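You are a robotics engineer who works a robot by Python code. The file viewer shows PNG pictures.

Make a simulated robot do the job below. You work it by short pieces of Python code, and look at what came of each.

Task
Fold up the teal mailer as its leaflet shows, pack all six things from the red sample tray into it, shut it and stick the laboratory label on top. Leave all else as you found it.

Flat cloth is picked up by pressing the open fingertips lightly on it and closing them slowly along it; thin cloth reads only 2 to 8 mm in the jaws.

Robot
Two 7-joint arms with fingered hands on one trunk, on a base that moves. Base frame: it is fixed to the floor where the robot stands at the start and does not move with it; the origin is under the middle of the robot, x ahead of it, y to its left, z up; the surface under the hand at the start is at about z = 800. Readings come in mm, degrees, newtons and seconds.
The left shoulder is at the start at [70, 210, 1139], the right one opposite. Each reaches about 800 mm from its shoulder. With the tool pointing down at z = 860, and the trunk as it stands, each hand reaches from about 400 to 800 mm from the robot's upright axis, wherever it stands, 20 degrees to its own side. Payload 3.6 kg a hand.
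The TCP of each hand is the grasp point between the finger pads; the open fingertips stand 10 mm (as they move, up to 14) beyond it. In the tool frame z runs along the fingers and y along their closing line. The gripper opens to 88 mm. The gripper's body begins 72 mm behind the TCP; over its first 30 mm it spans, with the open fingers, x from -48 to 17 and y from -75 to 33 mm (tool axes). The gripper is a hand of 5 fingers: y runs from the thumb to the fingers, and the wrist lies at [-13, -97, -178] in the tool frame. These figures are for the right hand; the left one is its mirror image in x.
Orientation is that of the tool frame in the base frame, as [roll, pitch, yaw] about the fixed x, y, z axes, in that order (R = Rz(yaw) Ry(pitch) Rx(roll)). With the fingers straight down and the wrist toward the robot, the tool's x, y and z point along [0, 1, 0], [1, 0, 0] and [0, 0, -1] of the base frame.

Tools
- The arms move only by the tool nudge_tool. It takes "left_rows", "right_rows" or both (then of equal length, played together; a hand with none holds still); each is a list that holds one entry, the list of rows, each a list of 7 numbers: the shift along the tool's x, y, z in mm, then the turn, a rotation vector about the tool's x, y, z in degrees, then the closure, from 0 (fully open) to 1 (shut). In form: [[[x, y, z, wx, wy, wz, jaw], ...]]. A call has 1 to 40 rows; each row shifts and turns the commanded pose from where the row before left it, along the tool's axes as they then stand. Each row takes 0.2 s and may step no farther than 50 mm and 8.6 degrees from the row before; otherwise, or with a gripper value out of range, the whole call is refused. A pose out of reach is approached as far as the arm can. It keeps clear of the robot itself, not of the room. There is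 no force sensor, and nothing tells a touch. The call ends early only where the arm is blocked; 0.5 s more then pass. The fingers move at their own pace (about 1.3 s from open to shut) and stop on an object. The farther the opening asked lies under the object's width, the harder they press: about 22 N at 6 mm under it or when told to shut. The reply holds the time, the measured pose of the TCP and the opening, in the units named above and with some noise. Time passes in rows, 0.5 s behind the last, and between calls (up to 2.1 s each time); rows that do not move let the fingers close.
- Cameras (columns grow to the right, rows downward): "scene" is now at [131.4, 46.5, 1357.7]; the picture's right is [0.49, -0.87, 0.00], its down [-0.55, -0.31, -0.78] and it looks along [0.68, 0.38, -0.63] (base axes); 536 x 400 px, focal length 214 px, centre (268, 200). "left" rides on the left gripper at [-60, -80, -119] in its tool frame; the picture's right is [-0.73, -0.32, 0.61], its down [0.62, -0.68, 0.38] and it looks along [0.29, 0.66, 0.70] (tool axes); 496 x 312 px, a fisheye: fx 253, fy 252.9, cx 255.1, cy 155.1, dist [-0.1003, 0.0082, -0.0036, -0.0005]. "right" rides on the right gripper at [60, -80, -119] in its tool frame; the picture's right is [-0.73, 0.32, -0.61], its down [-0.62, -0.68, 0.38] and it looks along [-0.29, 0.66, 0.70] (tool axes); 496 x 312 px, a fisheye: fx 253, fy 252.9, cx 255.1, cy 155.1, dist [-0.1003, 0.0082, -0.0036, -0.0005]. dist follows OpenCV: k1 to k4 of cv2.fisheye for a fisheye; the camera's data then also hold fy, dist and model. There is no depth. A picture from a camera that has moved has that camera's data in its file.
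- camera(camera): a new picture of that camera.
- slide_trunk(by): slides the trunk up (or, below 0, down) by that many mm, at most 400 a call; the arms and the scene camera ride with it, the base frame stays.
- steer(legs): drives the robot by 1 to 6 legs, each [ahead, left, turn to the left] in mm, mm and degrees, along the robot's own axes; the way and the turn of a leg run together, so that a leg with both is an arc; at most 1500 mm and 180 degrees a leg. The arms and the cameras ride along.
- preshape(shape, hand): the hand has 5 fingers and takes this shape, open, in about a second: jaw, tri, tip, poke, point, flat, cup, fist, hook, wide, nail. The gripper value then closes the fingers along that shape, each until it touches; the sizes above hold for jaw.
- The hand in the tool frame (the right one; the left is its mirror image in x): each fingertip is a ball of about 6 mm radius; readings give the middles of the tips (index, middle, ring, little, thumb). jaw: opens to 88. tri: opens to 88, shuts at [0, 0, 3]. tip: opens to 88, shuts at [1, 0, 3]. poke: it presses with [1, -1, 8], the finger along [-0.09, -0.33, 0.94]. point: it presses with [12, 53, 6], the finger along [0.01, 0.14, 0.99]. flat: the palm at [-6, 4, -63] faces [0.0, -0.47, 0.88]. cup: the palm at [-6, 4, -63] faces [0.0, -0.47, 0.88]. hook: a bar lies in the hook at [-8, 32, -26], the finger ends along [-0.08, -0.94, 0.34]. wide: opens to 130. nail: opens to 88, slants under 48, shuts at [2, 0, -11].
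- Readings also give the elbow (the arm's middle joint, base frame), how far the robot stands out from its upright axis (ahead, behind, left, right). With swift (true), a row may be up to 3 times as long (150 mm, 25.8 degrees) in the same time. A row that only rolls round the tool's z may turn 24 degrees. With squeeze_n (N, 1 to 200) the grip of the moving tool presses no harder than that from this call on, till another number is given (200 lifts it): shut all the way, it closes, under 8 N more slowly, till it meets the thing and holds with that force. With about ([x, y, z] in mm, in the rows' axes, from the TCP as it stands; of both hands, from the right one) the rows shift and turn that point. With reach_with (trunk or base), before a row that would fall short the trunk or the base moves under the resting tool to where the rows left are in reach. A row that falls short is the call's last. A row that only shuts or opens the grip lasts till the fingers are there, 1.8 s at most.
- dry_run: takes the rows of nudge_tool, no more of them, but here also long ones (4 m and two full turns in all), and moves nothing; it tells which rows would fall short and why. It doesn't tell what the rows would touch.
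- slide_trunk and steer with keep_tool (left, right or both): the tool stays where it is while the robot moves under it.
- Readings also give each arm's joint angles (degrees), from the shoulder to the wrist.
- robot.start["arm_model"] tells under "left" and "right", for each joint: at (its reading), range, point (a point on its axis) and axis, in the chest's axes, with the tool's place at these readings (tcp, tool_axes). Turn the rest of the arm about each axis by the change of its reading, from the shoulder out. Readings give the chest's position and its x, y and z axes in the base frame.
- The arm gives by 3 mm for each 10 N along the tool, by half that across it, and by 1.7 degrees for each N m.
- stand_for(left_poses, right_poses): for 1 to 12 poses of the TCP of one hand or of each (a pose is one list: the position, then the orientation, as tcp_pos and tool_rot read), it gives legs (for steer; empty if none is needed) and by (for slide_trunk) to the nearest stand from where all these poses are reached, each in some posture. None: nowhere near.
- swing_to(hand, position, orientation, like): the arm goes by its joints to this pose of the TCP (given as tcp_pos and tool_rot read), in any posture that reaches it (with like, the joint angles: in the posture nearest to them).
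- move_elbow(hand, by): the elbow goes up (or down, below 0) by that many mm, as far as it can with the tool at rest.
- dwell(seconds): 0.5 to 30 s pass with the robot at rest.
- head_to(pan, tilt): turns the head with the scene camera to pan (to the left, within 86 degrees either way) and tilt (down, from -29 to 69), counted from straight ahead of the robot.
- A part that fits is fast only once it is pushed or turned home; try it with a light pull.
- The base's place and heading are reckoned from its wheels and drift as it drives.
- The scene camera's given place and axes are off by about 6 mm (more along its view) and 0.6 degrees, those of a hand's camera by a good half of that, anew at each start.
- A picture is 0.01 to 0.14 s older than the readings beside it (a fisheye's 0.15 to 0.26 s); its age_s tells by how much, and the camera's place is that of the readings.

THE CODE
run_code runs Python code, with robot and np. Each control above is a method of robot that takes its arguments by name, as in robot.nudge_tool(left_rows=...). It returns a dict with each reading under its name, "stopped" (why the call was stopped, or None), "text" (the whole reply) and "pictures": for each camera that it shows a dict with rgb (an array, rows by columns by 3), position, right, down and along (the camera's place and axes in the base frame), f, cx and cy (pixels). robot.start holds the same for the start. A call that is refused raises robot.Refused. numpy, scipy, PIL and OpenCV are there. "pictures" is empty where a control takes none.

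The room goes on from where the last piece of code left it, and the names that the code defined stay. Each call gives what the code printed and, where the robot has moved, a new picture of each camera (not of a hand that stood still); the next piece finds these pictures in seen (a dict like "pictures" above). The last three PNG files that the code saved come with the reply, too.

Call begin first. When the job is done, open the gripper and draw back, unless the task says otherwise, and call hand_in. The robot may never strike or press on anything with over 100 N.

Request:
begin()

```text
The code runs in /workdir/runs/start0.
t: 0.0
left_tcp_pos: [337.0, 468.1, 1043.3]
left_tool_rot: [-180.0, 0.2, 90.0]
left_finger_gap: 87.8
left_shape: jaw
left_fingertips: [[-4.5, 49.4, 1.9], [8.8, 50.2, 2.5], [23.0, 49.8, -0.8], [36.3, 47.7, -15.6], [0.0, -50.4, 1.1]]
left_joint angles: [-60.6, 64.5, 88.1, 125.2, 87.6, -80.9, 9.9]
left_elbow: [-22.4, 499.1, 1087.1]
right_tcp_pos: [554.6, 60.6, 1098.6]
right_tool_rot: [-179.9, 0.0, 90.0]
right_finger_gap: 87.8
right_shape: jaw
right_fingertips: [[4.9, 48.5, 2.0], [-8.3, 50.1, 2.7], [-22.7, 49.8, 0.0], [-36.1, 47.6, -16.8], [0.1, -49.4, 1.8]]
right_joint angles: [114.6, 8.6, -96.2, 84.3, -101.6, 80.8, -102.7]
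right_elbow: [349.7, -227.5, 1265.2]
trunk travel left (down, up): [-675.0, 265.0]
robot x, y, heading: [1.0, -3.8, 0.2]
stands out: [618.0, 267.0, 559.0, 286.0]
chest position: [2.2, 2.3, 1140.1]
chest axes: [[1.0, 0.0, -0.0019], [0.0, 1.0, -0.0018], [0.0019, 0.0018, 1.0]]
head pan, tilt: [29.2, 38.9]
at 0 s; pictures: scene, right, left
```

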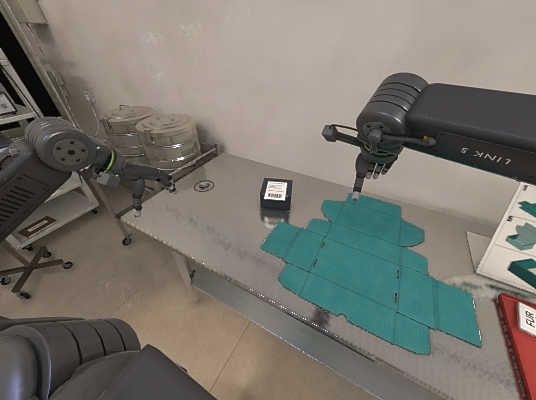

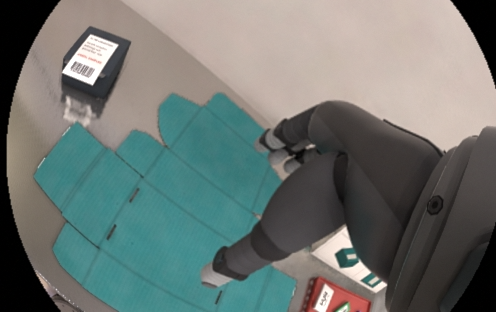

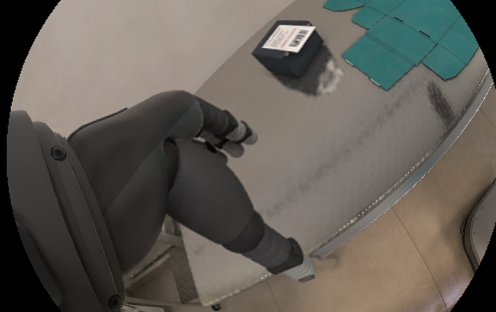

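```python
import numpy as np, cv2, json
from PIL import Image
print(robot.start.keys())
print(robot.start['arm_model'])
def save(p,name,s=2):
    im=Image.fromarray(p['rgb']); im=im.resize((im.width*s,im.height*s),Image.LANCZOS); im.save(name)
r=robot.head_to(pan=-25,tilt=40)
print(r['text'])
print({k:v for k,v in r['pictures']['scene'].items() if k!='rgb'})
save(r['pictures']['scene'],'a.png',3)
```

```text
dict_keys(['stopped', 'text', 't', 'left_tcp_pos', 'left_tool_rot', 'left_finger_gap', 'left_shape', 'left_fingertips', 'left_joint angles', 'left_elbow', 'right_tcp_pos', 'right_tool_rot', 'right_finger_gap', 'right_shape', 'right_fingertips', 'right_joint angles', 'right_elbow', 'trunk travel left (down, up)', 'robot x, y, heading', 'stands out', 'chest position', 'chest axes', 'head pan, tilt', 'pictures', 'arm_model'])
{'left': {'at': [-60.56, 64.54, 88.1, 125.22, 87.59, -80.94, 9.86], 'range': [[-66.0, 170.0], [-23.0, 147.0], [-147.0, 147.0], [2.0, 144.0], [-164.0, 164.0], [-81.0, 81.0], [-172.0, 172.0]], 'point': [[67.8, 140.3, 0.5], [67.8, 208.3, 0.7], [33.4, 291.4, -18.7], [-23.6, 497.8, -51.7], [62.1, 510.6, -6.7], [234.4, 476.9, 84.8], [267.7, 476.9, 40.9]], 'axis': [[0.0, -1.0, -0.0018], [0.4932, 0.0016, -0.8699], [0.3739, -0.9033, 0.2104], [0.4668, -0.0127, -0.8842], [-0.8704, 0.1705, -0.462], [-0.1369, -0.9849, -0.1056], [-0.6041, -0.0015, 0.7969]], 'slides': [False, False, False, False, False, False, False], 'tcp': [331.8, 464.6, -92.8], 'tool_axes': [[0.0004, 1.0, 0.0022], [1.0, -0.0004, 0.0029], [0.0029, 0.0022, -1.0]]}, 'right': {'at': [114.61, 8.58, -96.22, 84.25, -101.55, 80.83, -102.7], 'range': [[-66.0, 170.0], [-23.0, 147.0], [-147.0, 147.0], [2.0, 144.0], [-164.0, 164.0], [-81.0, 81.0], [-172.0, 172.0]], 'point': [[67.8, -144.4, 0.0], [67.8, -212.3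, -0.1], [150.4, -226.1, 37.9], [348.6, -229.7, 125.7], [399.1, -147.1, 138.4], [452.4, 43.6, 139.7], [485.6, 43.7, 95.9]], 'axis': [[0.0, -1.0, -0.0018], [0.4182, 0.0016, -0.9083], [0.8982, -0.1499, 0.4133], [-0.4011, 0.1056, 0.9099], [0.2691, 0.9631, 0.0069], [-0.7776, 0.2214, -0.5885], [0.6039, 0.0024, -0.797]], 'slides': [False, False, False, False, False, False, False], 'tcp': [549.7, 56.7, -37.8], 'tool_axes': [[-0.0001, 1.0, 0.0028], [1.0, 0.0001, 0.0027], [0.0027, 0.0028, -1.0]]}}
t: 1.6
left_tcp_pos: [337.2, 467.9, 1043.4]
left_tool_rot: [-180.0, 0.2, 90.0]
left_finger_gap: 87.8
left_shape: jaw
left_fingertips: [[-4.5, 49.4, 1.9], [8.8, 50.2, 2.5], [23.0, 49.8, -0.8], [36.3, 47.7, -15.6], [0.0, -50.4, 1.1]]
left_joint angles: [-60.5, 64.6, 88.1, 125.2, 87.6, -81.0, 9.9]
left_elbow: [-22.4, 499.1, 1087.1]
right_tcp_pos: [554.1, 60.9, 1098.8]
right_tool_rot: [-179.9, 0.1, 90.0]
right_finger_gap: 87.8
right_shape: jaw
right_fingertips: [[4.9, 48.5, 2.0], [-8.3, 50.1, 2.7], [-22.7, 49.8, 0.0], [-36.1, 47.6, -16.8], [0.1, -49.4, 1.8]]
right_joint angles: [114.7, 8.5, -96.2, 84.2, -101.5, 80.9, -102.7]
right_elbow: [349.7, -227.5, 1265.2]
trunk travel left (down, up): [-675.0, 265.0]
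robot x, y, heading: [1.0, -3.8, 0.2]
stands out: [617.0, 267.0, 559.0, 286.0]
chest position: [2.2, 2.3, 1140.1]
chest axes: [[1.0, 0.0, -0.0019], [0.0, 1.0, -0.0018], [0.0019, 0.0018, 1.0]]
head pan, tilt: [-25.0, 40.1]
Traceback (most recent call last):
  File "code1", line 10, in <module>
    print({k:v for k,v in r['pictures']['scene'].items() if k!='rgb'})
                          ~~~~~~~~~~~~~^^^^^^^^^
KeyError: 'scene'
at 2 s; pictures: scene
```

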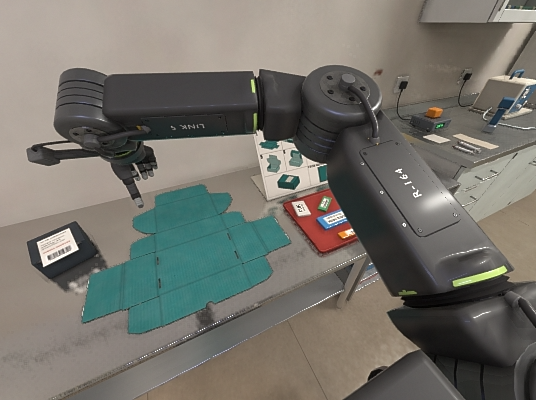

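```python
from scipy.spatial.transform import Rotation as Rot
import time
def eul2R(e): return Rot.from_euler('xyz',e,degrees=True).as_matrix()
def R2eul(R): return Rot.from_matrix(R).as_euler('xyz',degrees=True)
S={'last':r}
def upd(r):
    if 'left_tcp_pos' in r: S['last']=r
    return r
def pose(h):
    r=S['last']; return np.array(r[h+'_tcp_pos'],float), eul2R(r[h+'_tool_rot'])
def cam(name):
    r=robot.camera(camera=name); return r['pictures'][name]
r=robot.camera(camera='right'); print(r.keys()); print(r['text'])
p=r['pictures']['right']; print({k:v for k,v in p.items() if k!='rgb'})
r=robot.camera(camera='scene'); p=r['pictures']['scene']; print({k:v for k,v in p.items() if k!='rgb'})
save(p,'a.png',3)
import os; print(os.listdir('.'))
```

```text
dict_keys(['stopped', 'text', 'taken', 'pictures'])
taken
{'position': array([ 474.8,  121.2, 1217.3]), 'right': array([ 0.3239, -0.7244,  0.6086]), 'down': array([-0.6812, -0.625 , -0.3814]), 'along': array([ 0.6565, -0.291 , -0.6959]), 'f': 253.0, 'cx': 255.1, 'cy': 155.1, 'fy': 252.9, 'dist': array([-0.1003,  0.0082, -0.0036, -0.0005]), 'model': 'fisheye', 'age_s': 0.239}
{'position': array([ 133.7,  -35.4, 1356. ]), 'right': array([-0.4221, -0.9066,  0.0024]), 'down': array([-0.5852,  0.2704, -0.7645]), 'along': array([ 0.6924, -0.3241, -0.6446]), 'f': 214.5, 'cx': 268.0, 'cy': 200.0, 'age_s': 0.02}
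['now.json', '.link', '.new', 'a.png', '.mark', '.shown', 'printed.txt', 'pics']
at 2 s; pictures: a.png
```

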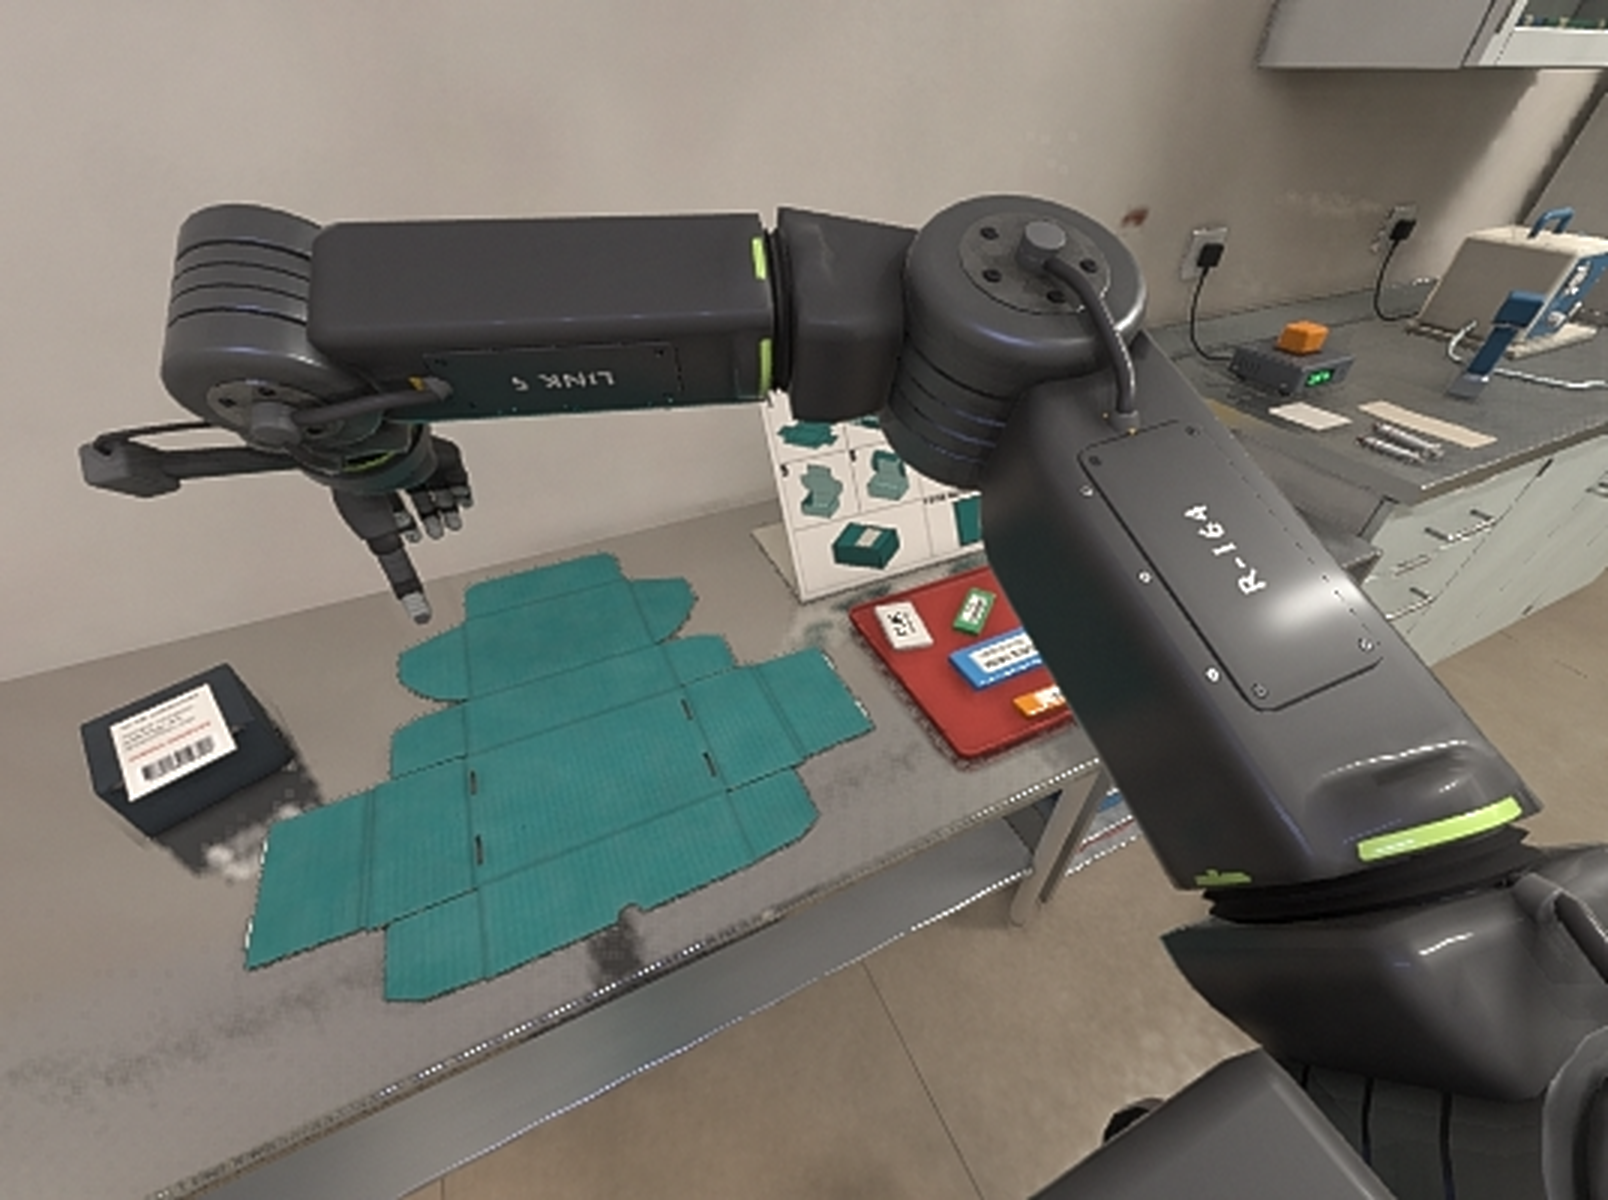

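```python
def ray(p,u,v):
    if p.get('model')=='fisheye':
        K=np.array([[p['f'],0,p['cx']],[0,p['fy'],p['cy']],[0,0,1.]])
        xd=(u-p['cx'])/p['f']; yd=(v-p['cy'])/p['fy']; rd=np.hypot(xd,yd); k=p['dist']; th=rd
        for _ in range(30):
            f=th*(1+k[0]*th**2+k[1]*th**4+k[2]*th**6+k[3]*th**8)-rd
            df=1+3*k[0]*th**2+5*k[1]*th**4+7*k[2]*th**6+9*k[3]*th**8
            th-=f/df
        d=np.array([np.sin(th)*xd/max(rd,1e-9),np.sin(th)*yd/max(rd,1e-9),np.cos(th)])
    else:
        d=np.array([(u-p['cx'])/p['f'],(v-p['cy'])/p['f'],1.])
    w=d[0]*np.array(p['right'])+d[1]*np.array(p['down'])+d[2]*np.array(p['along'])
    return w/np.linalg.norm(w)
def onz(p,u,v,z=800):
    d=ray(p,u,v); o=np.array(p['position']); return o+d*(z-o[2])/d[2]
def proj(p,X):
    X=np.asarray(X,float)-np.array(p['position'])
    x=X@np.array(p['right']); y=X@np.array(p['down']); z=X@np.array(p['along'])
    if p.get('model')=='fisheye':
        r=np.hypot(x,y); th=np.arctan2(r,z); k=p['dist']
        td=th*(1+k[0]*th**2+k[1]*th**4+k[2]*th**6+k[3]*th**8)
        td=np.where(th<1.35,td,50)
        s=td/np.maximum(r,1e-9)
        return np.stack([p['cx']+p['f']*x*s,p['cy']+p['fy']*y*s],-1)
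    z=np.where(z>1,z,1e-6)
    return np.stack([p['cx']+p['f']*x/z,p['cy']+p['f']*y/z],-1)
def ortho(p,name,xr=(300,900),yr=(-450,450),z=800,s=1.5,grid=50,ret=False):
    xs=np.arange(xr[1],xr[0],-1/s); ys=np.arange(yr[1],yr[0],-1/s)
    Y,X=np.meshgrid(ys,xs); P=np.stack([X,Y,np.full_like(X,z)],-1)
    uv=proj(p,P).astype(np.float32)
    im=cv2.remap(np.ascontiguousarray(p['rgb']),uv[...,0],uv[...,1],cv2.INTER_CUBIC)
    if grid:
        ov=im.copy()
        for x in range(int(np.ceil(xr[0]/grid)*grid),int(xr[1])+1,grid):
            v=int(round((xr[1]-x)*s)); cv2.line(ov,(0,v),(im.shape[1],v),(255,255,0),1)
        for y in range(int(np.ceil(yr[0]/grid)*grid),int(yr[1])+1,grid):
            u=int(round((yr[1]-y)*s)); cv2.line(ov,(u,0),(u,im.shape[0]),(255,255,0),1)
        im=cv2.addWeighted(im,0.75,ov,0.25,0)
        for x in range(int(np.ceil(xr[0]/grid)*grid),int(xr[1])+1,grid):
            v=int(round((xr[1]-x)*s)); cv2.putText(im,str(x),(2,v-2),0,0.4,(255,255,0),1)
        for y in range(int(np.ceil(yr[0]/grid)*grid),int(yr[1])+1,grid):
            u=int(round((yr[1]-y)*s)); cv2.putText(im,str(y),(u+2,12),0,0.4,(255,255,0),1)
    if name: Image.fromarray(im).save(name)
    if ret: return im
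def look(p,target,name,fov=50,size=(1000,750),up=(0,0,1),ret=False):
    # virtual pinhole view toward target
    o=np.array(p['position']); a=np.array(target,float)-o; a/=np.linalg.norm(a)
    rt=np.cross(a,up); rt/=np.linalg.norm(rt); dn=np.cross(a,rt)
    f=size[0]/2/np.tan(np.radians(fov/2))
    U,V=np.meshgrid(np.arange(size[0])-size[0]/2,np.arange(size[1])-size[1]/2)
    P=o+100*(a+U[...,None]/f*rt+V[...,None]/f*dn)
    uv=proj(p,P).astype(np.float32)
    im=cv2.remap(np.ascontiguousarray(p['rgb']),uv[...,0],uv[...,1],cv2.INTER_CUBIC)
    if name: Image.fromarray(im).save(name)
    return dict(rgb=im,position=o,right=rt,down=dn,along=a,f=f,cx=size[0]/2,cy=size[1]/2)
ortho(p,'a.png',xr=(250,950),yr=(-600,500),s=1.3)
ortho(robot.start['pictures']['right'],'b.png',xr=(250,950),yr=(-600,500),s=1.3)
ortho(robot.start['pictures']['scene'],'c.png',xr=(250,950),yr=(-600,500),s=1.3)
```

```text
at 2 s; pictures: a.png, b.png, c.png
```

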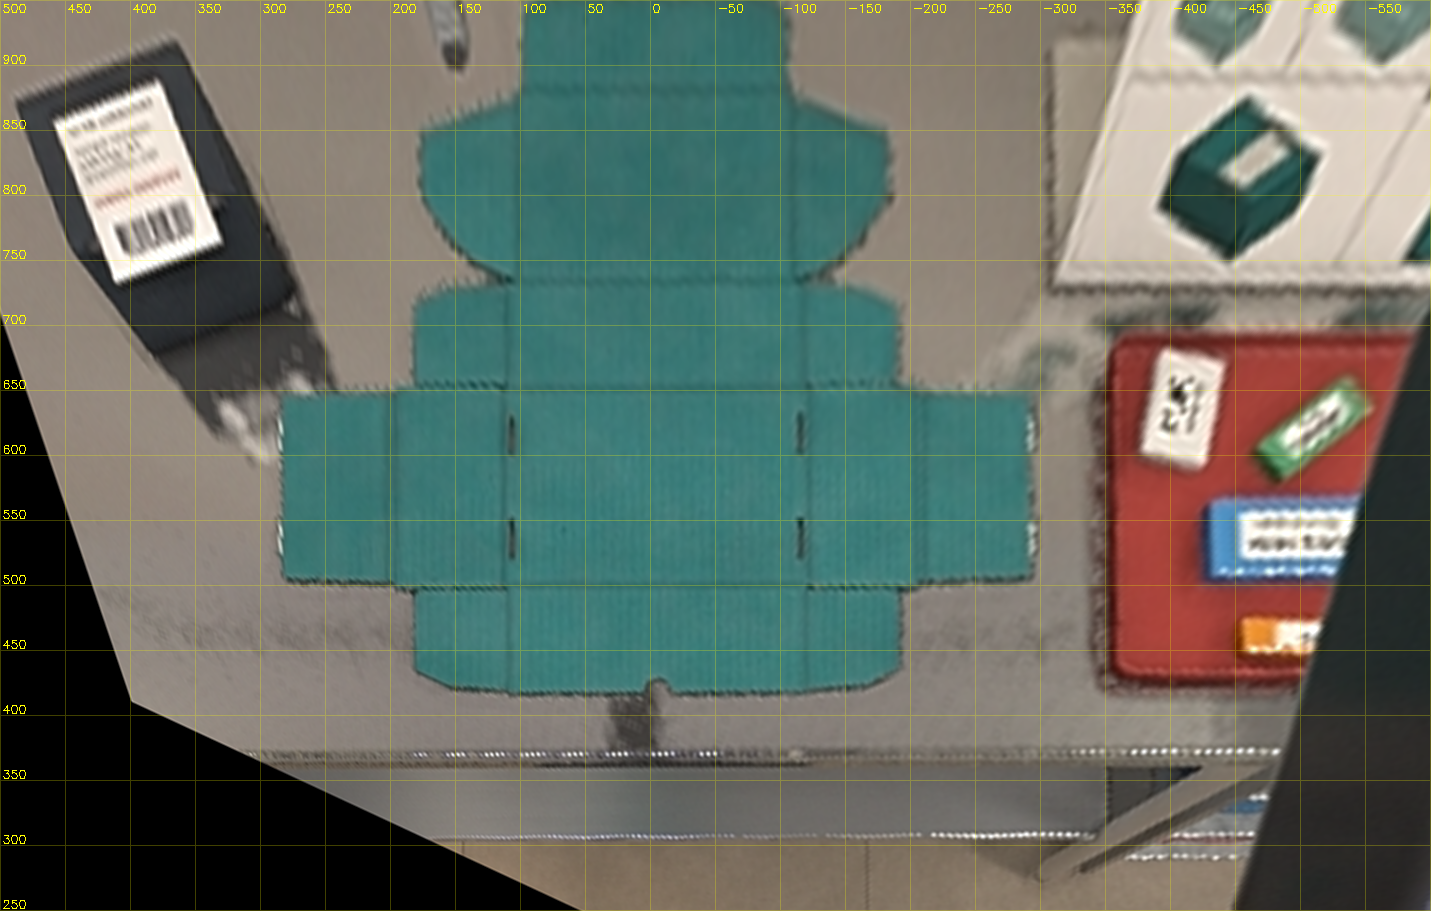

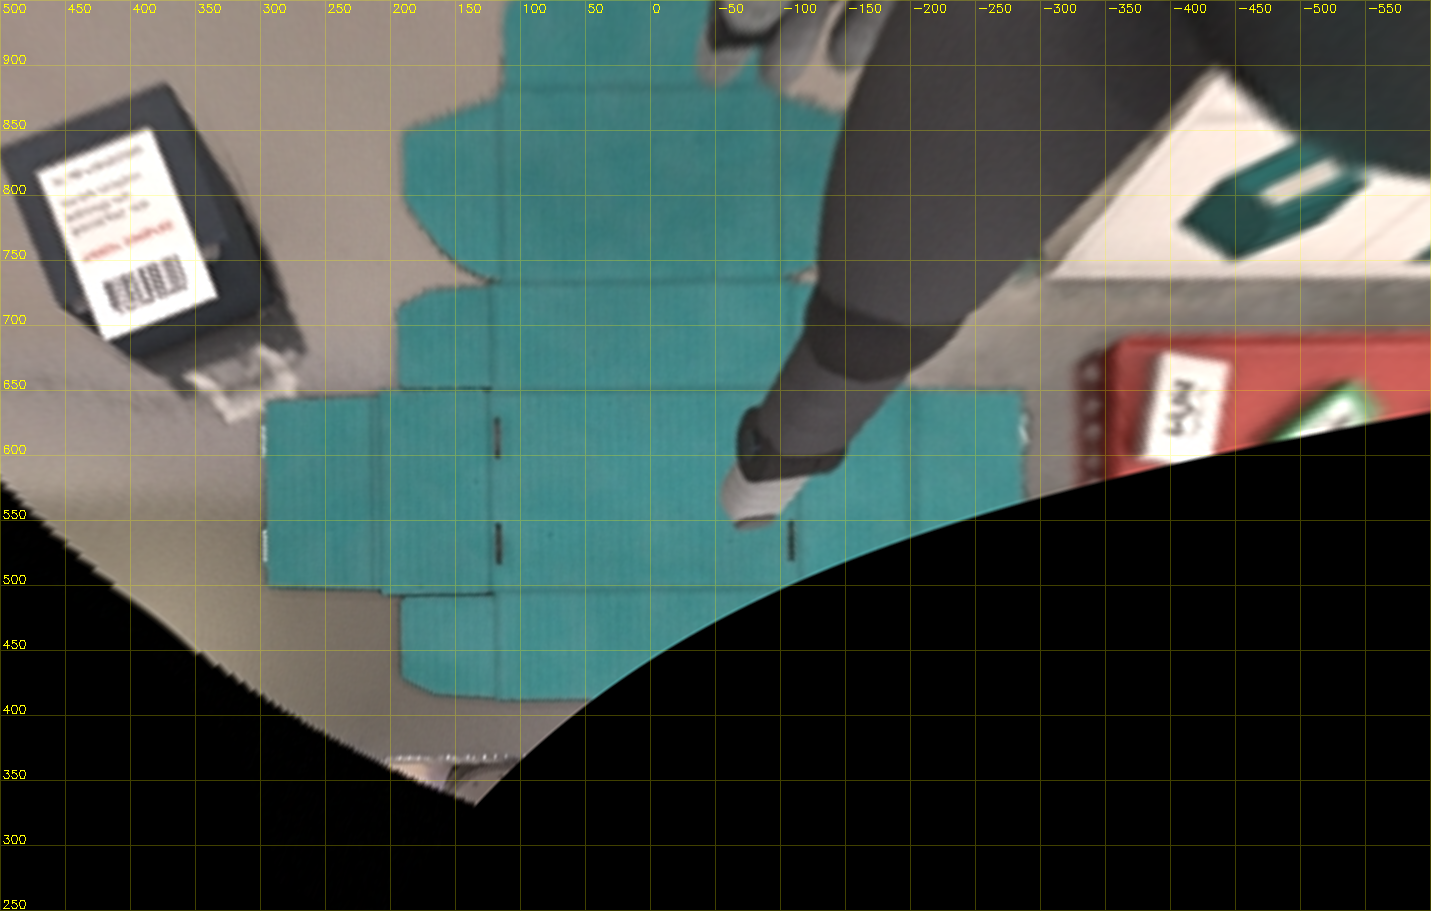

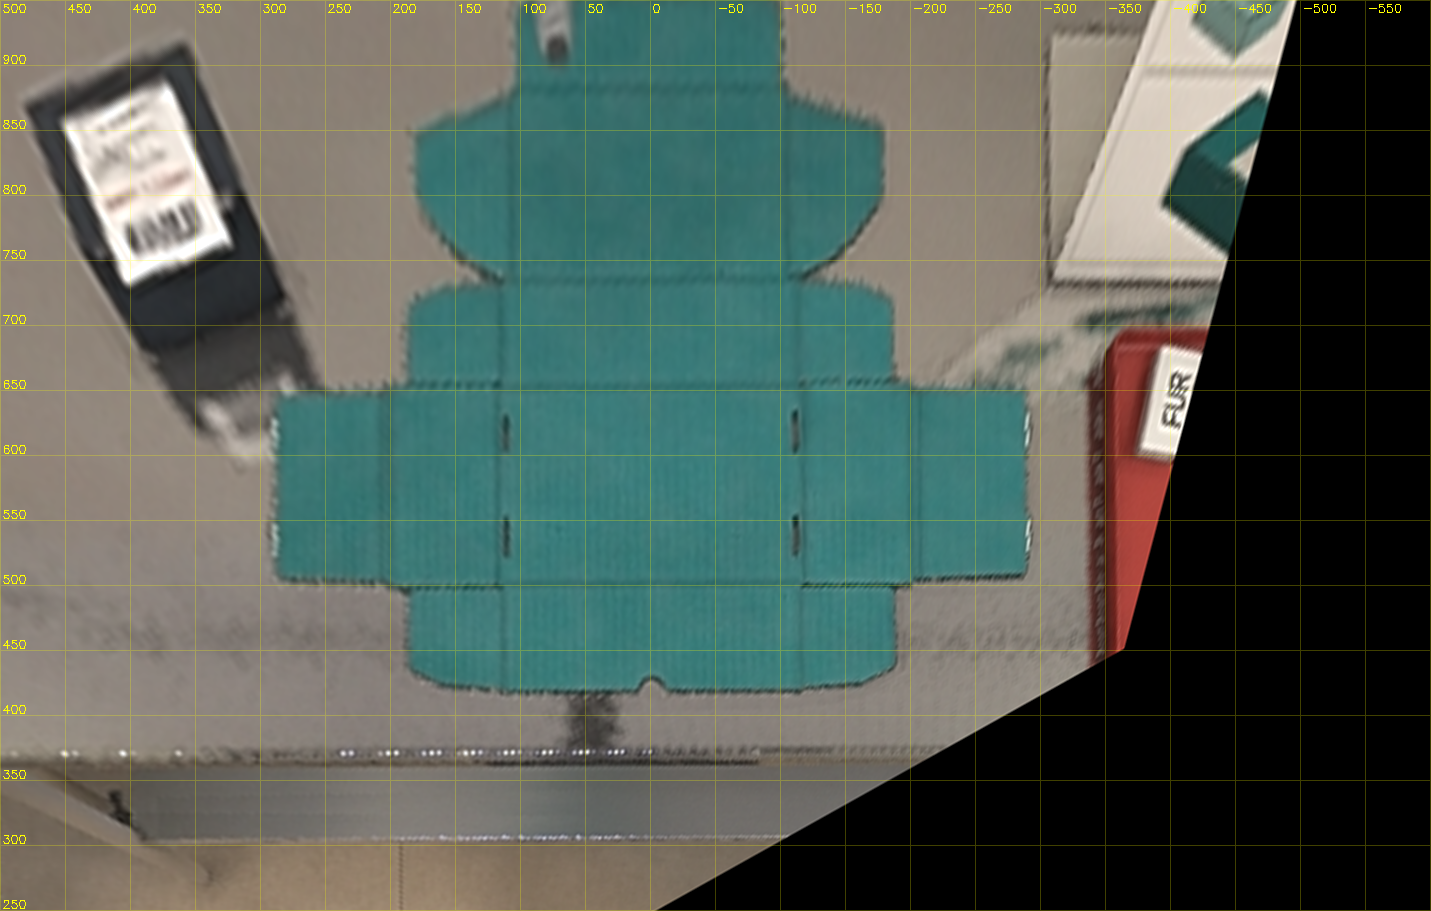

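```python
R0=np.array([[0,1,0],[1,0,0],[0,0,-1.]]).T
def Rx(a): return Rot.from_euler('x',a,degrees=True).as_matrix()
def Ry(a): return Rot.from_euler('y',a,degrees=True).as_matrix()
def Rz(a): return Rot.from_euler('z',a,degrees=True).as_matrix()
def ori(pitch=0,yaw=0,roll=0,spin=0):
    # pitch: fingers tilt forward (away from wrist side); yaw about base z; roll about hand-forward horizontal axis; spin about tool z
    return Rz(yaw)@Rx(roll)@Ry(-pitch)@R0@Rz(spin)
CMD={h:None for h in('left','right')}; JAW={'left':0.,'right':0.}
def sync(h=None):
    for k in ([h] if h else ['left','right']): CMD[k]=pose(k)
sync()
def st(r=None,h=('left','right')):
    r=r or S['last']
    if r.get('stopped'): print('STOPPED',r['stopped'])
    for k in h:
        e=np.array(r[k+'_tcp_pos'])-CMD[k][0]; er=Rot.from_matrix(eul2R(r[k+'_tool_rot'])@CMD[k][1].T).as_rotvec(degrees=True)
        print(k,r[k+'_tcp_pos'],r[k+'_tool_rot'],'gap',r[k+'_finger_gap'],'err',np.round(e,1),np.round(er,1),'q',r[k+'_joint angles'],'elb',r[k+'_elbow'])
def swing(h,P,R,like=None):
    kw={} if like is None else {'like':[float(x) for x in like]}
    r=upd(robot.swing_to(hand=h,position=[float(x) for x in P],orientation=[float(x) for x in R2eul(R)],**kw)); sync(h); st(r,(h,)); return r
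# arm model
AM=robot.start['arm_model']
def fk(h,q,chest=None):
    m=AM[h]; T=np.eye(4); pts=[]
    for i in range(7):
        a=np.array(m['axis'][i]); a=a/np.linalg.norm(a); pt=np.array(m['point'][i])
        pts.append(T[:3,:3]@pt+T[:3,3])
        Ri=Rot.from_rotvec(a*np.radians(q[i]-m['at'][i])).as_matrix()
        Ti=np.eye(4); Ti[:3,:3]=Ri; Ti[:3,3]=pt-Ri@pt; T=T@Ti
    P=T[:3,:3]@np.array(m['tcp'])+T[:3,3]; R=T[:3,:3]@np.array(m['tool_axes']).T
    r=S['last']; C=np.array(r['chest axes']).T; c=np.array(r['chest position'])
    if chest is not None: c,C=chest
    return C@P+c, C@R, np.array([C@x+c for x in pts])
for h in('left','right'):
    P,R,pts=fk(h,S['last'][h+'_joint angles']); print(P,R2eul(R)); print(pts.round())
swing('right',[520,-470,1030],ori(35,0))
r=upd(robot.head_to(pan=-30,tilt=38))
```

```text
[ 333.98462256  466.62450226 1046.14761295] [ 1.79943778e+02 -1.85462215e-02  8.99761210e+01]
[[  70.  143. 1140.]
 [  70.  211. 1140.]
 [  36.  294. 1121.]
 [ -21.  500. 1088.]
 [  65.  513. 1133.]
 [ 237.  479. 1224.]
 [ 270.  479. 1180.]]
[ 551.56519861   59.30353529 1101.86465237] [ 1.79919420e+02 -2.08477372e-02  9.00003180e+01]
[[  70. -142. 1140.]
 [  70. -210. 1140.]
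 [ 153. -224. 1178.]
 [ 351. -227. 1266.]
 [ 401. -144. 1279.]
 [ 454.   47. 1280.]
 [ 488.   47. 1236.]]
right [520.0, -470.6, 1029.8] [145.3, 0.0, 89.8] gap 87.8 err [0. 0. 0.] [0. 0. 0.] q [39.8, 102.9, -51.2, 112.3, 27.7, -12.9, 71.0] elb [56.1, -514.0, 1185.9]
at 6 s; pictures: scene, right
```

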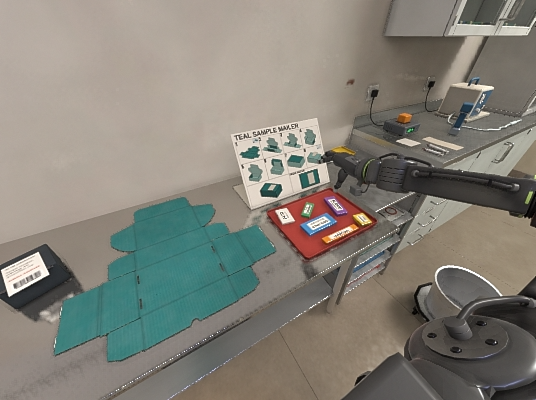

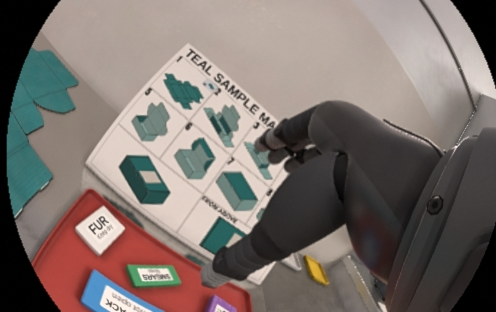

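```python
from scipy.spatial.transform import Slerp
def interp(P0,R0_,P1,R1,n):
    rv=Rot.from_matrix(R0_.T@R1).as_rotvec()
    return [(P0+(P1-P0)*k/n, R0_@Rot.from_rotvec(rv*k/n).as_matrix()) for k in range(1,n+1)]
def nsteps(P0,R0_,P1,R1,step,ang):
    a=np.degrees(np.linalg.norm(Rot.from_matrix(R0_.T@R1).as_rotvec()))
    return max(1,int(np.ceil(max(np.linalg.norm(P1-P0)/step,a/ang)-1e-6)))
def torows(h,poses,jaws):
    P,R=CMD[h]; rows=[]
    for (P1,R1),j in zip(poses,jaws):
        d=R.T@(P1-P); w=Rot.from_matrix(R.T@R1).as_rotvec(degrees=True)
        rows.append([float(x) for x in (*d,*w,j)]); P,R=P1,R1
    return rows
def plan(wl,wr,step=35,ang=7):
    # wl, wr: lists of waypoints (P,R[,jaw]) or None; equal length if both
    W={'left':wl,'right':wr}; hs=[h for h in W if W[h]]
    out={h:([],[]) for h in hs}; cur={h:(CMD[h][0],CMD[h][1],JAW[h]) for h in hs}
    for i in range(max(len(W[h]) for h in hs)):
        tg={}
        for h in hs:
            w=W[h][i] if i<len(W[h]) else None
            if w is None: tg[h]=cur[h]; continue
            tg[h]=(cur[h][0] if w[0] is None else np.array(w[0],float), cur[h][1] if (len(w)<2 or w[1] is None) else np.array(w[1]), cur[h][2] if (len(w)<3 or w[2] is None) else w[2])
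        n=max(nsteps(cur[h][0],cur[h][1],tg[h][0],tg[h][1],step,ang) for h in hs)
        for h in hs:
            out[h][0].extend(interp(cur[h][0],cur[h][1],tg[h][0],tg[h][1],n))
            out[h][1].extend([cur[h][2]+(tg[h][2]-cur[h][2])*k/n for k in range(1,n+1)]); cur[h]=tg[h]
    return out
def go(L=None,R=None,step=35,ang=7,dry=False,quiet=False,**kw):
    out=plan(L,R,step,ang); hs=list(out); N=len(out[hs[0]][0])
    if dry:
        a={h+'_rows':[torows(h,out[h][0][:40],out[h][1][:40])] for h in hs}
        r=robot.dry_run(**a); print(N,'rows:',r['text']); return r
    for s in range(0,N,40):
        a={h+'_rows':[torows(h,out[h][0][s:s+40],[min(1,max(0,j)) for j in out[h][1][s:s+40]])] for h in hs}
        r=upd(robot.nudge_tool(**a,**kw))
        e=min(N,s+40)-1
        for h in hs: CMD[h]=out[h][0][e]; JAW[h]=min(1,max(0,out[h][1][e]))
        if r.get('stopped'):
            st(r,hs); print(r['text'].split('\n')[0:3])
            for h in hs: sync(h)
            return r
    if not quiet: st(r,hs)
    return r
def shape(h,s):
    r=upd(robot.preshape(shape=s,hand=h)); JAW[h]=0.; print(h,s,r[h+'_fingertips'],r.get('stopped')); return r
shape('right','fist')
r=go(R=[([620,-530,1010],ori(35,0))])
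print(r['text'])
p=cam('right'); look(p,[775,-470,920],'a.png',fov=80,size=(1400,1100))
```

```text
right fist [[5.4, -5.4, -45.2], [-8.0, -6.9, -44.1], [-21.4, -8.6, -50.6], [-31.7, -8.3, -50.7], [17.2, 16.7, -16.1]] None
right [620.4, -529.6, 1009.5] [145.0, 0.0, 90.3] gap 80.4 err [ 0.4  0.4 -0.5] [ 0.  -0.   0.3] q [30.2, 69.5, -16.6, 79.6, 78.0, -29.1, -8.8] elb [152.4, -494.8, 1058.1]
t: 9.6
left_tcp_pos: [334.3, 467.4, 1044.3]
left_tool_rot: [-180.0, 0.2, 90.0]
left_finger_gap: 87.8
left_shape: jaw
left_fingertips: [[-4.5, 49.4, 1.9], [8.8, 50.2, 2.5], [23.0, 49.8, -0.8], [36.3, 47.7, -15.6], [0.0, -50.4, 1.1]]
left_joint angles: [-59.8, 64.4, 87.1, 125.1, 87.3, -80.9, 9.7]
left_elbow: [-19.5, 501.4, 1084.9]
right_tcp_pos: [620.4, -529.6, 1009.5]
right_tool_rot: [145.0, 0.0, 90.3]
right_finger_gap: 80.4
right_shape: fist
right_fingertips: [[5.0, -5.1, -48.0], [-8.7, -5.9, -47.3], [-21.2, -7.8, -52.2], [-31.7, -8.0, -56.4], [17.5, 14.5, -15.5]]
right_joint angles: [30.2, 69.5, -16.6, 79.6, 78.0, -29.1, -8.8]
right_elbow: [152.4, -494.8, 1058.1]
right joints allow a turn about the tool's z of: [0.0, 0.0]
trunk travel left (down, up): [-675.0, 265.0]
robot x, y, heading: [1.0, -3.8, 0.2]
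stands out: [633.0, 267.0, 557.0, 589.0]
chest position: [2.0, 0.4, 1140.5]
chest axes: [[1.0, 0.0, -0.0013], [0.0, 1.0, 0.0], [0.0013, 0.0, 1.0]]
head pan, tilt: [-29.9, 37.9]
at 10 s; pictures: scene, right, a.png
```

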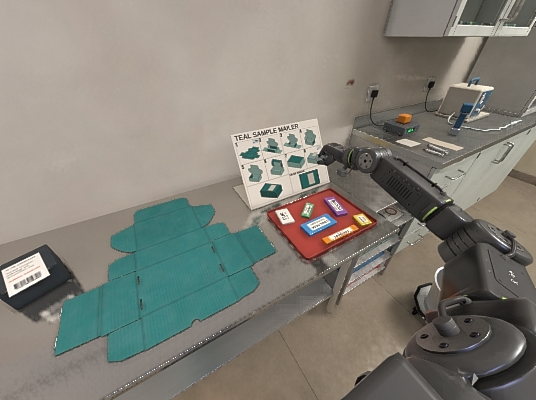

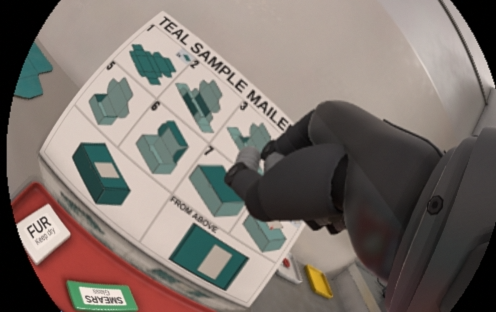

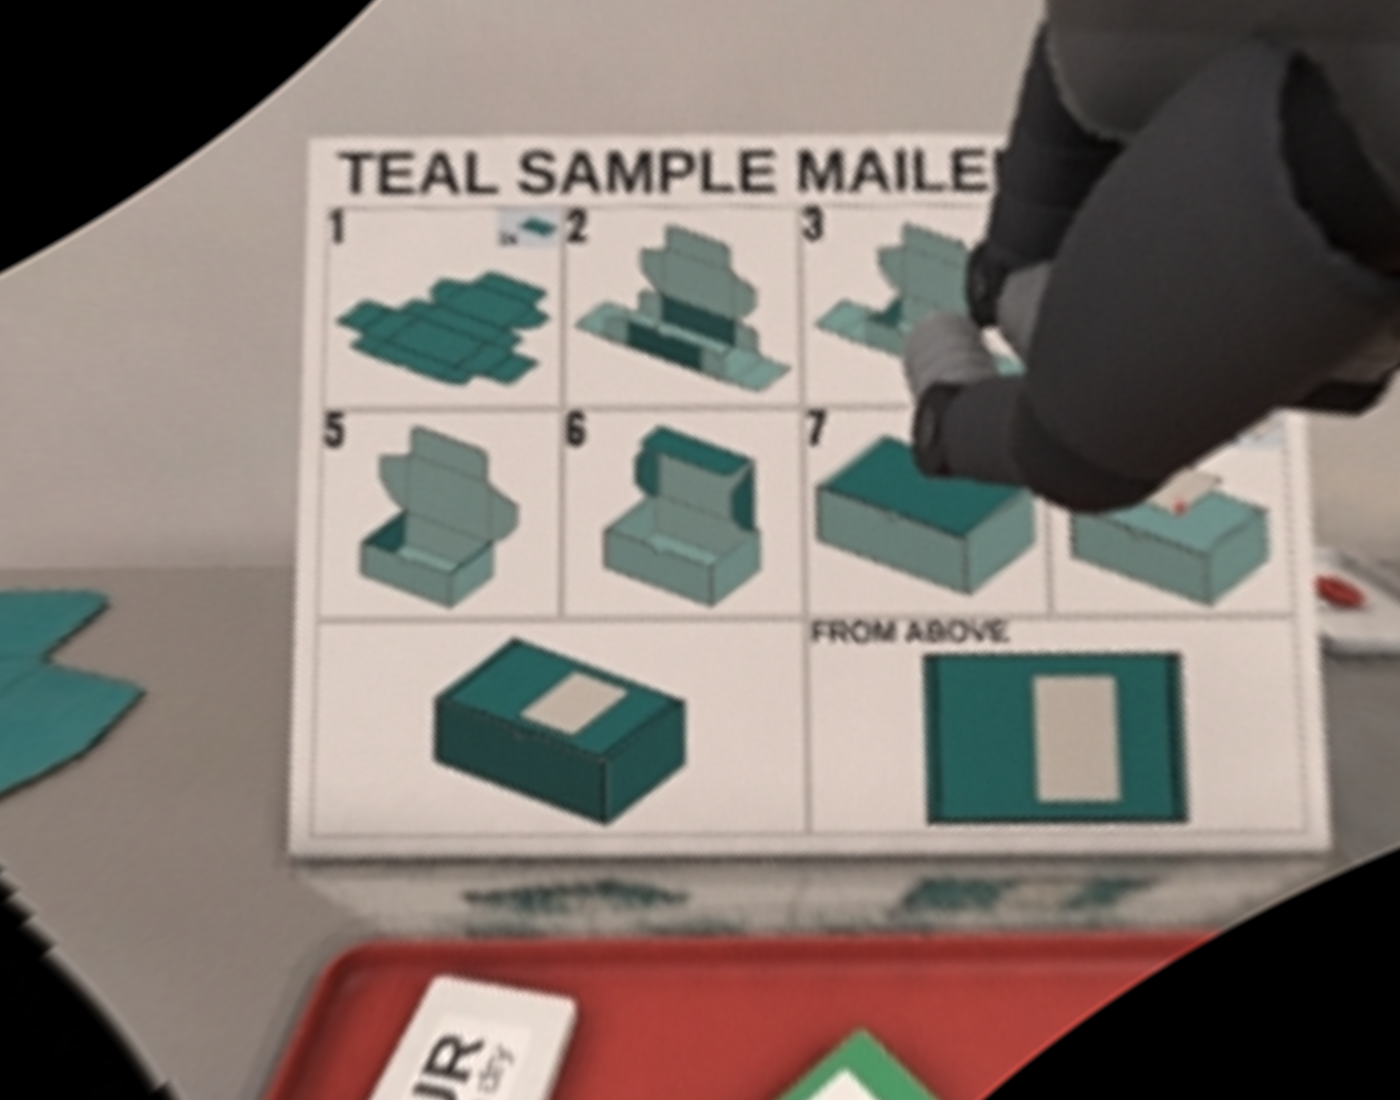

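```python
r=go(R=[([660,-640,1060],ori(35,-8))])
p=cam('right'); look(p,[790,-520,960],'a.png',fov=75,size=(1400,1100))
```

```text
right [658.2, -637.1, 1060.6] [144.9, -0.3, 82.2] gap 80.4 err [-1.8  2.9  0.6] [ 0.3 -0.1  0.2] q [63.9, 56.3, -20.2, 41.5, 77.9, -41.8, -34.6] elb [241.8, -456.0, 1087.6]
at 11 s; pictures: scene, right, a.png
```

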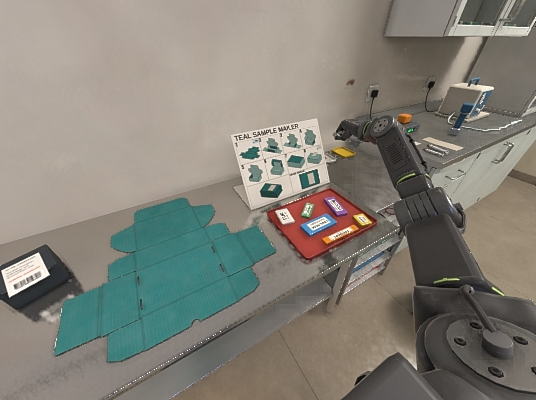

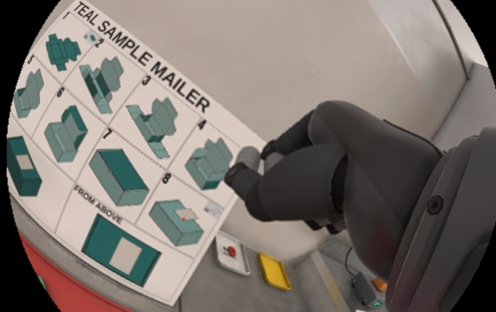

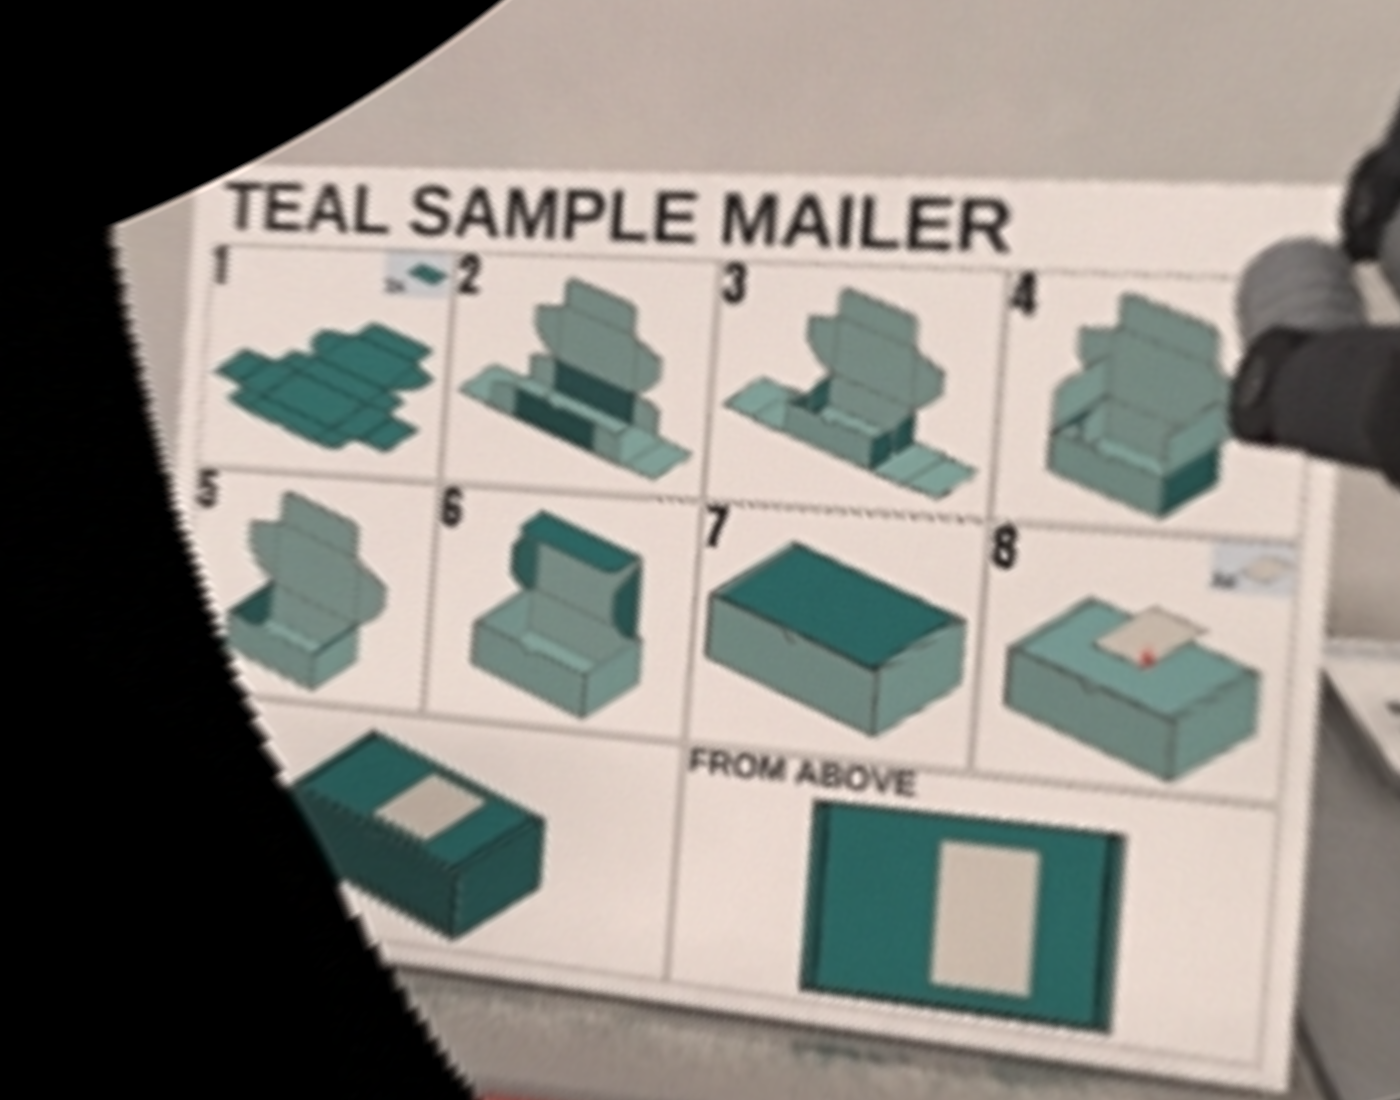

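```python
PICS={}
PICS['leaf2']=p
r=go(R=[([560,-600,1060],ori(20,0)),([500,-590,980],ori(-15,0))])
p=cam('right'); PICS['tray1']=p; ortho(p,'a.png',xr=(380,740),yr=(-760,-300),z=815,s=3)
ps=cam('scene'); look(ps,[560,-520,810],'b.png',fov=45)
```

```text
right [500.4, -590.0, 978.7] [-165.3, -0.2, 90.2] gap 80.4 err [ 0.4  0.  -1.3] [ 0.2 -0.3  0.2] q [70.4, 72.4, -52.7, 59.7, 81.7, -81.3, -16.3] elb [184.8, -496.0, 1119.4]
at 13 s; pictures: scene, right, a.png, b.png
```

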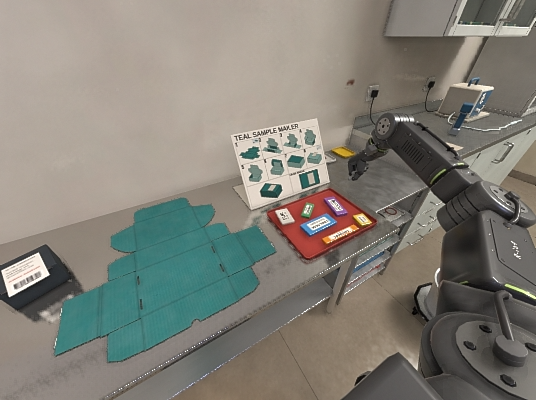

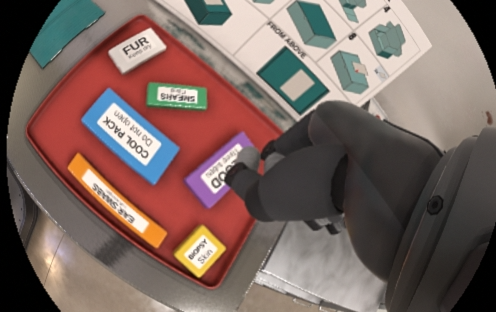

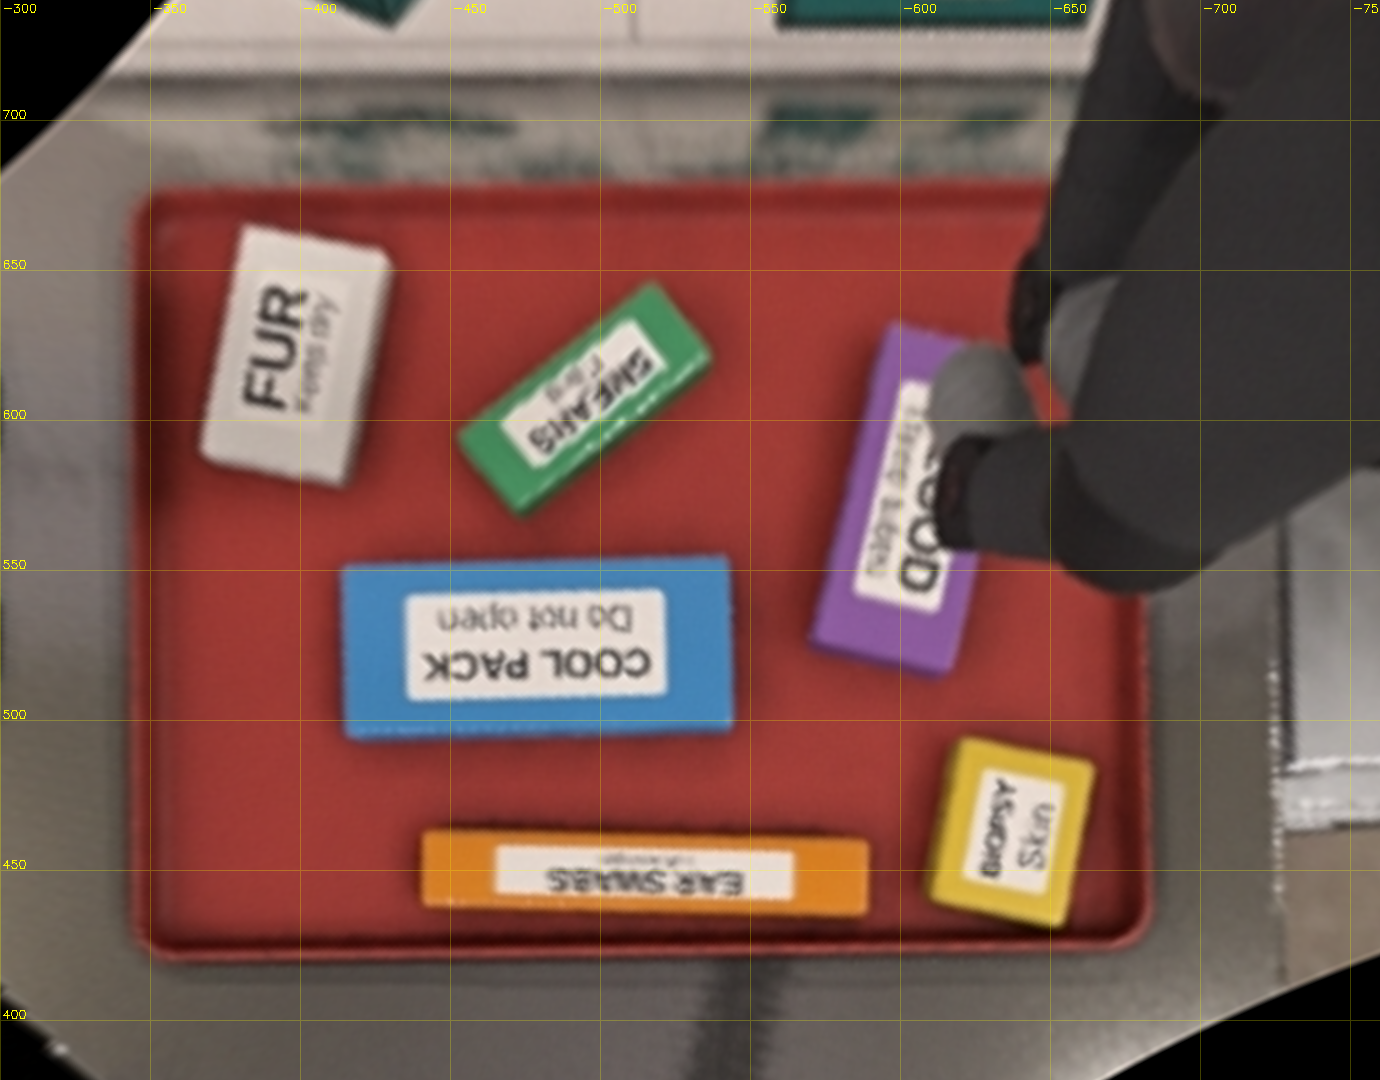

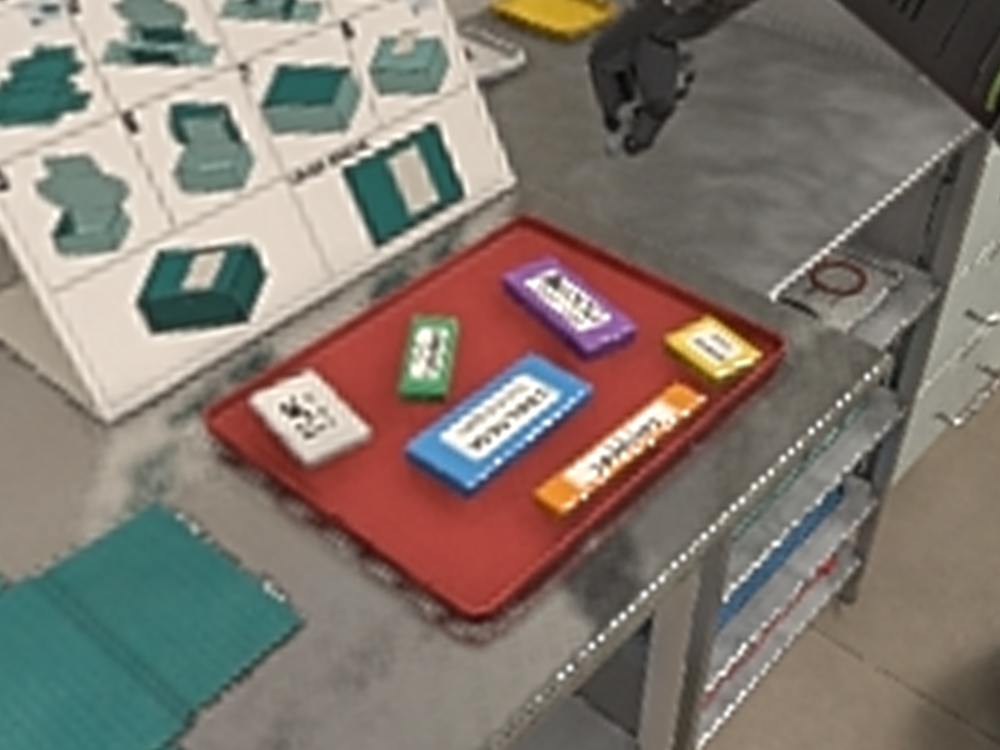

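```python
r=go(R=[([520,-450,980],ori(0,0)),([540,-330,900],ori(10,10))])
p=cam('right'); PICS['blankR']=p; ortho(p,'a.png',xr=(380,780),yr=(-350,50),z=802,s=3)
look(p,[560,-230,800],'b.png',fov=70,size=(1300,950))
```

```text
right [541.5, -328.6, 900.7] [170.0, 0.3, 100.0] gap 80.4 err [1.5 1.4 0.7] [-0.3 -0.1  0. ] q [55.4, 75.2, -65.5, 110.6, 52.5, -42.9, 36.5] elb [161.4, -497.3, 1091.3]
at 16 s; pictures: scene, right, a.png, b.png
```

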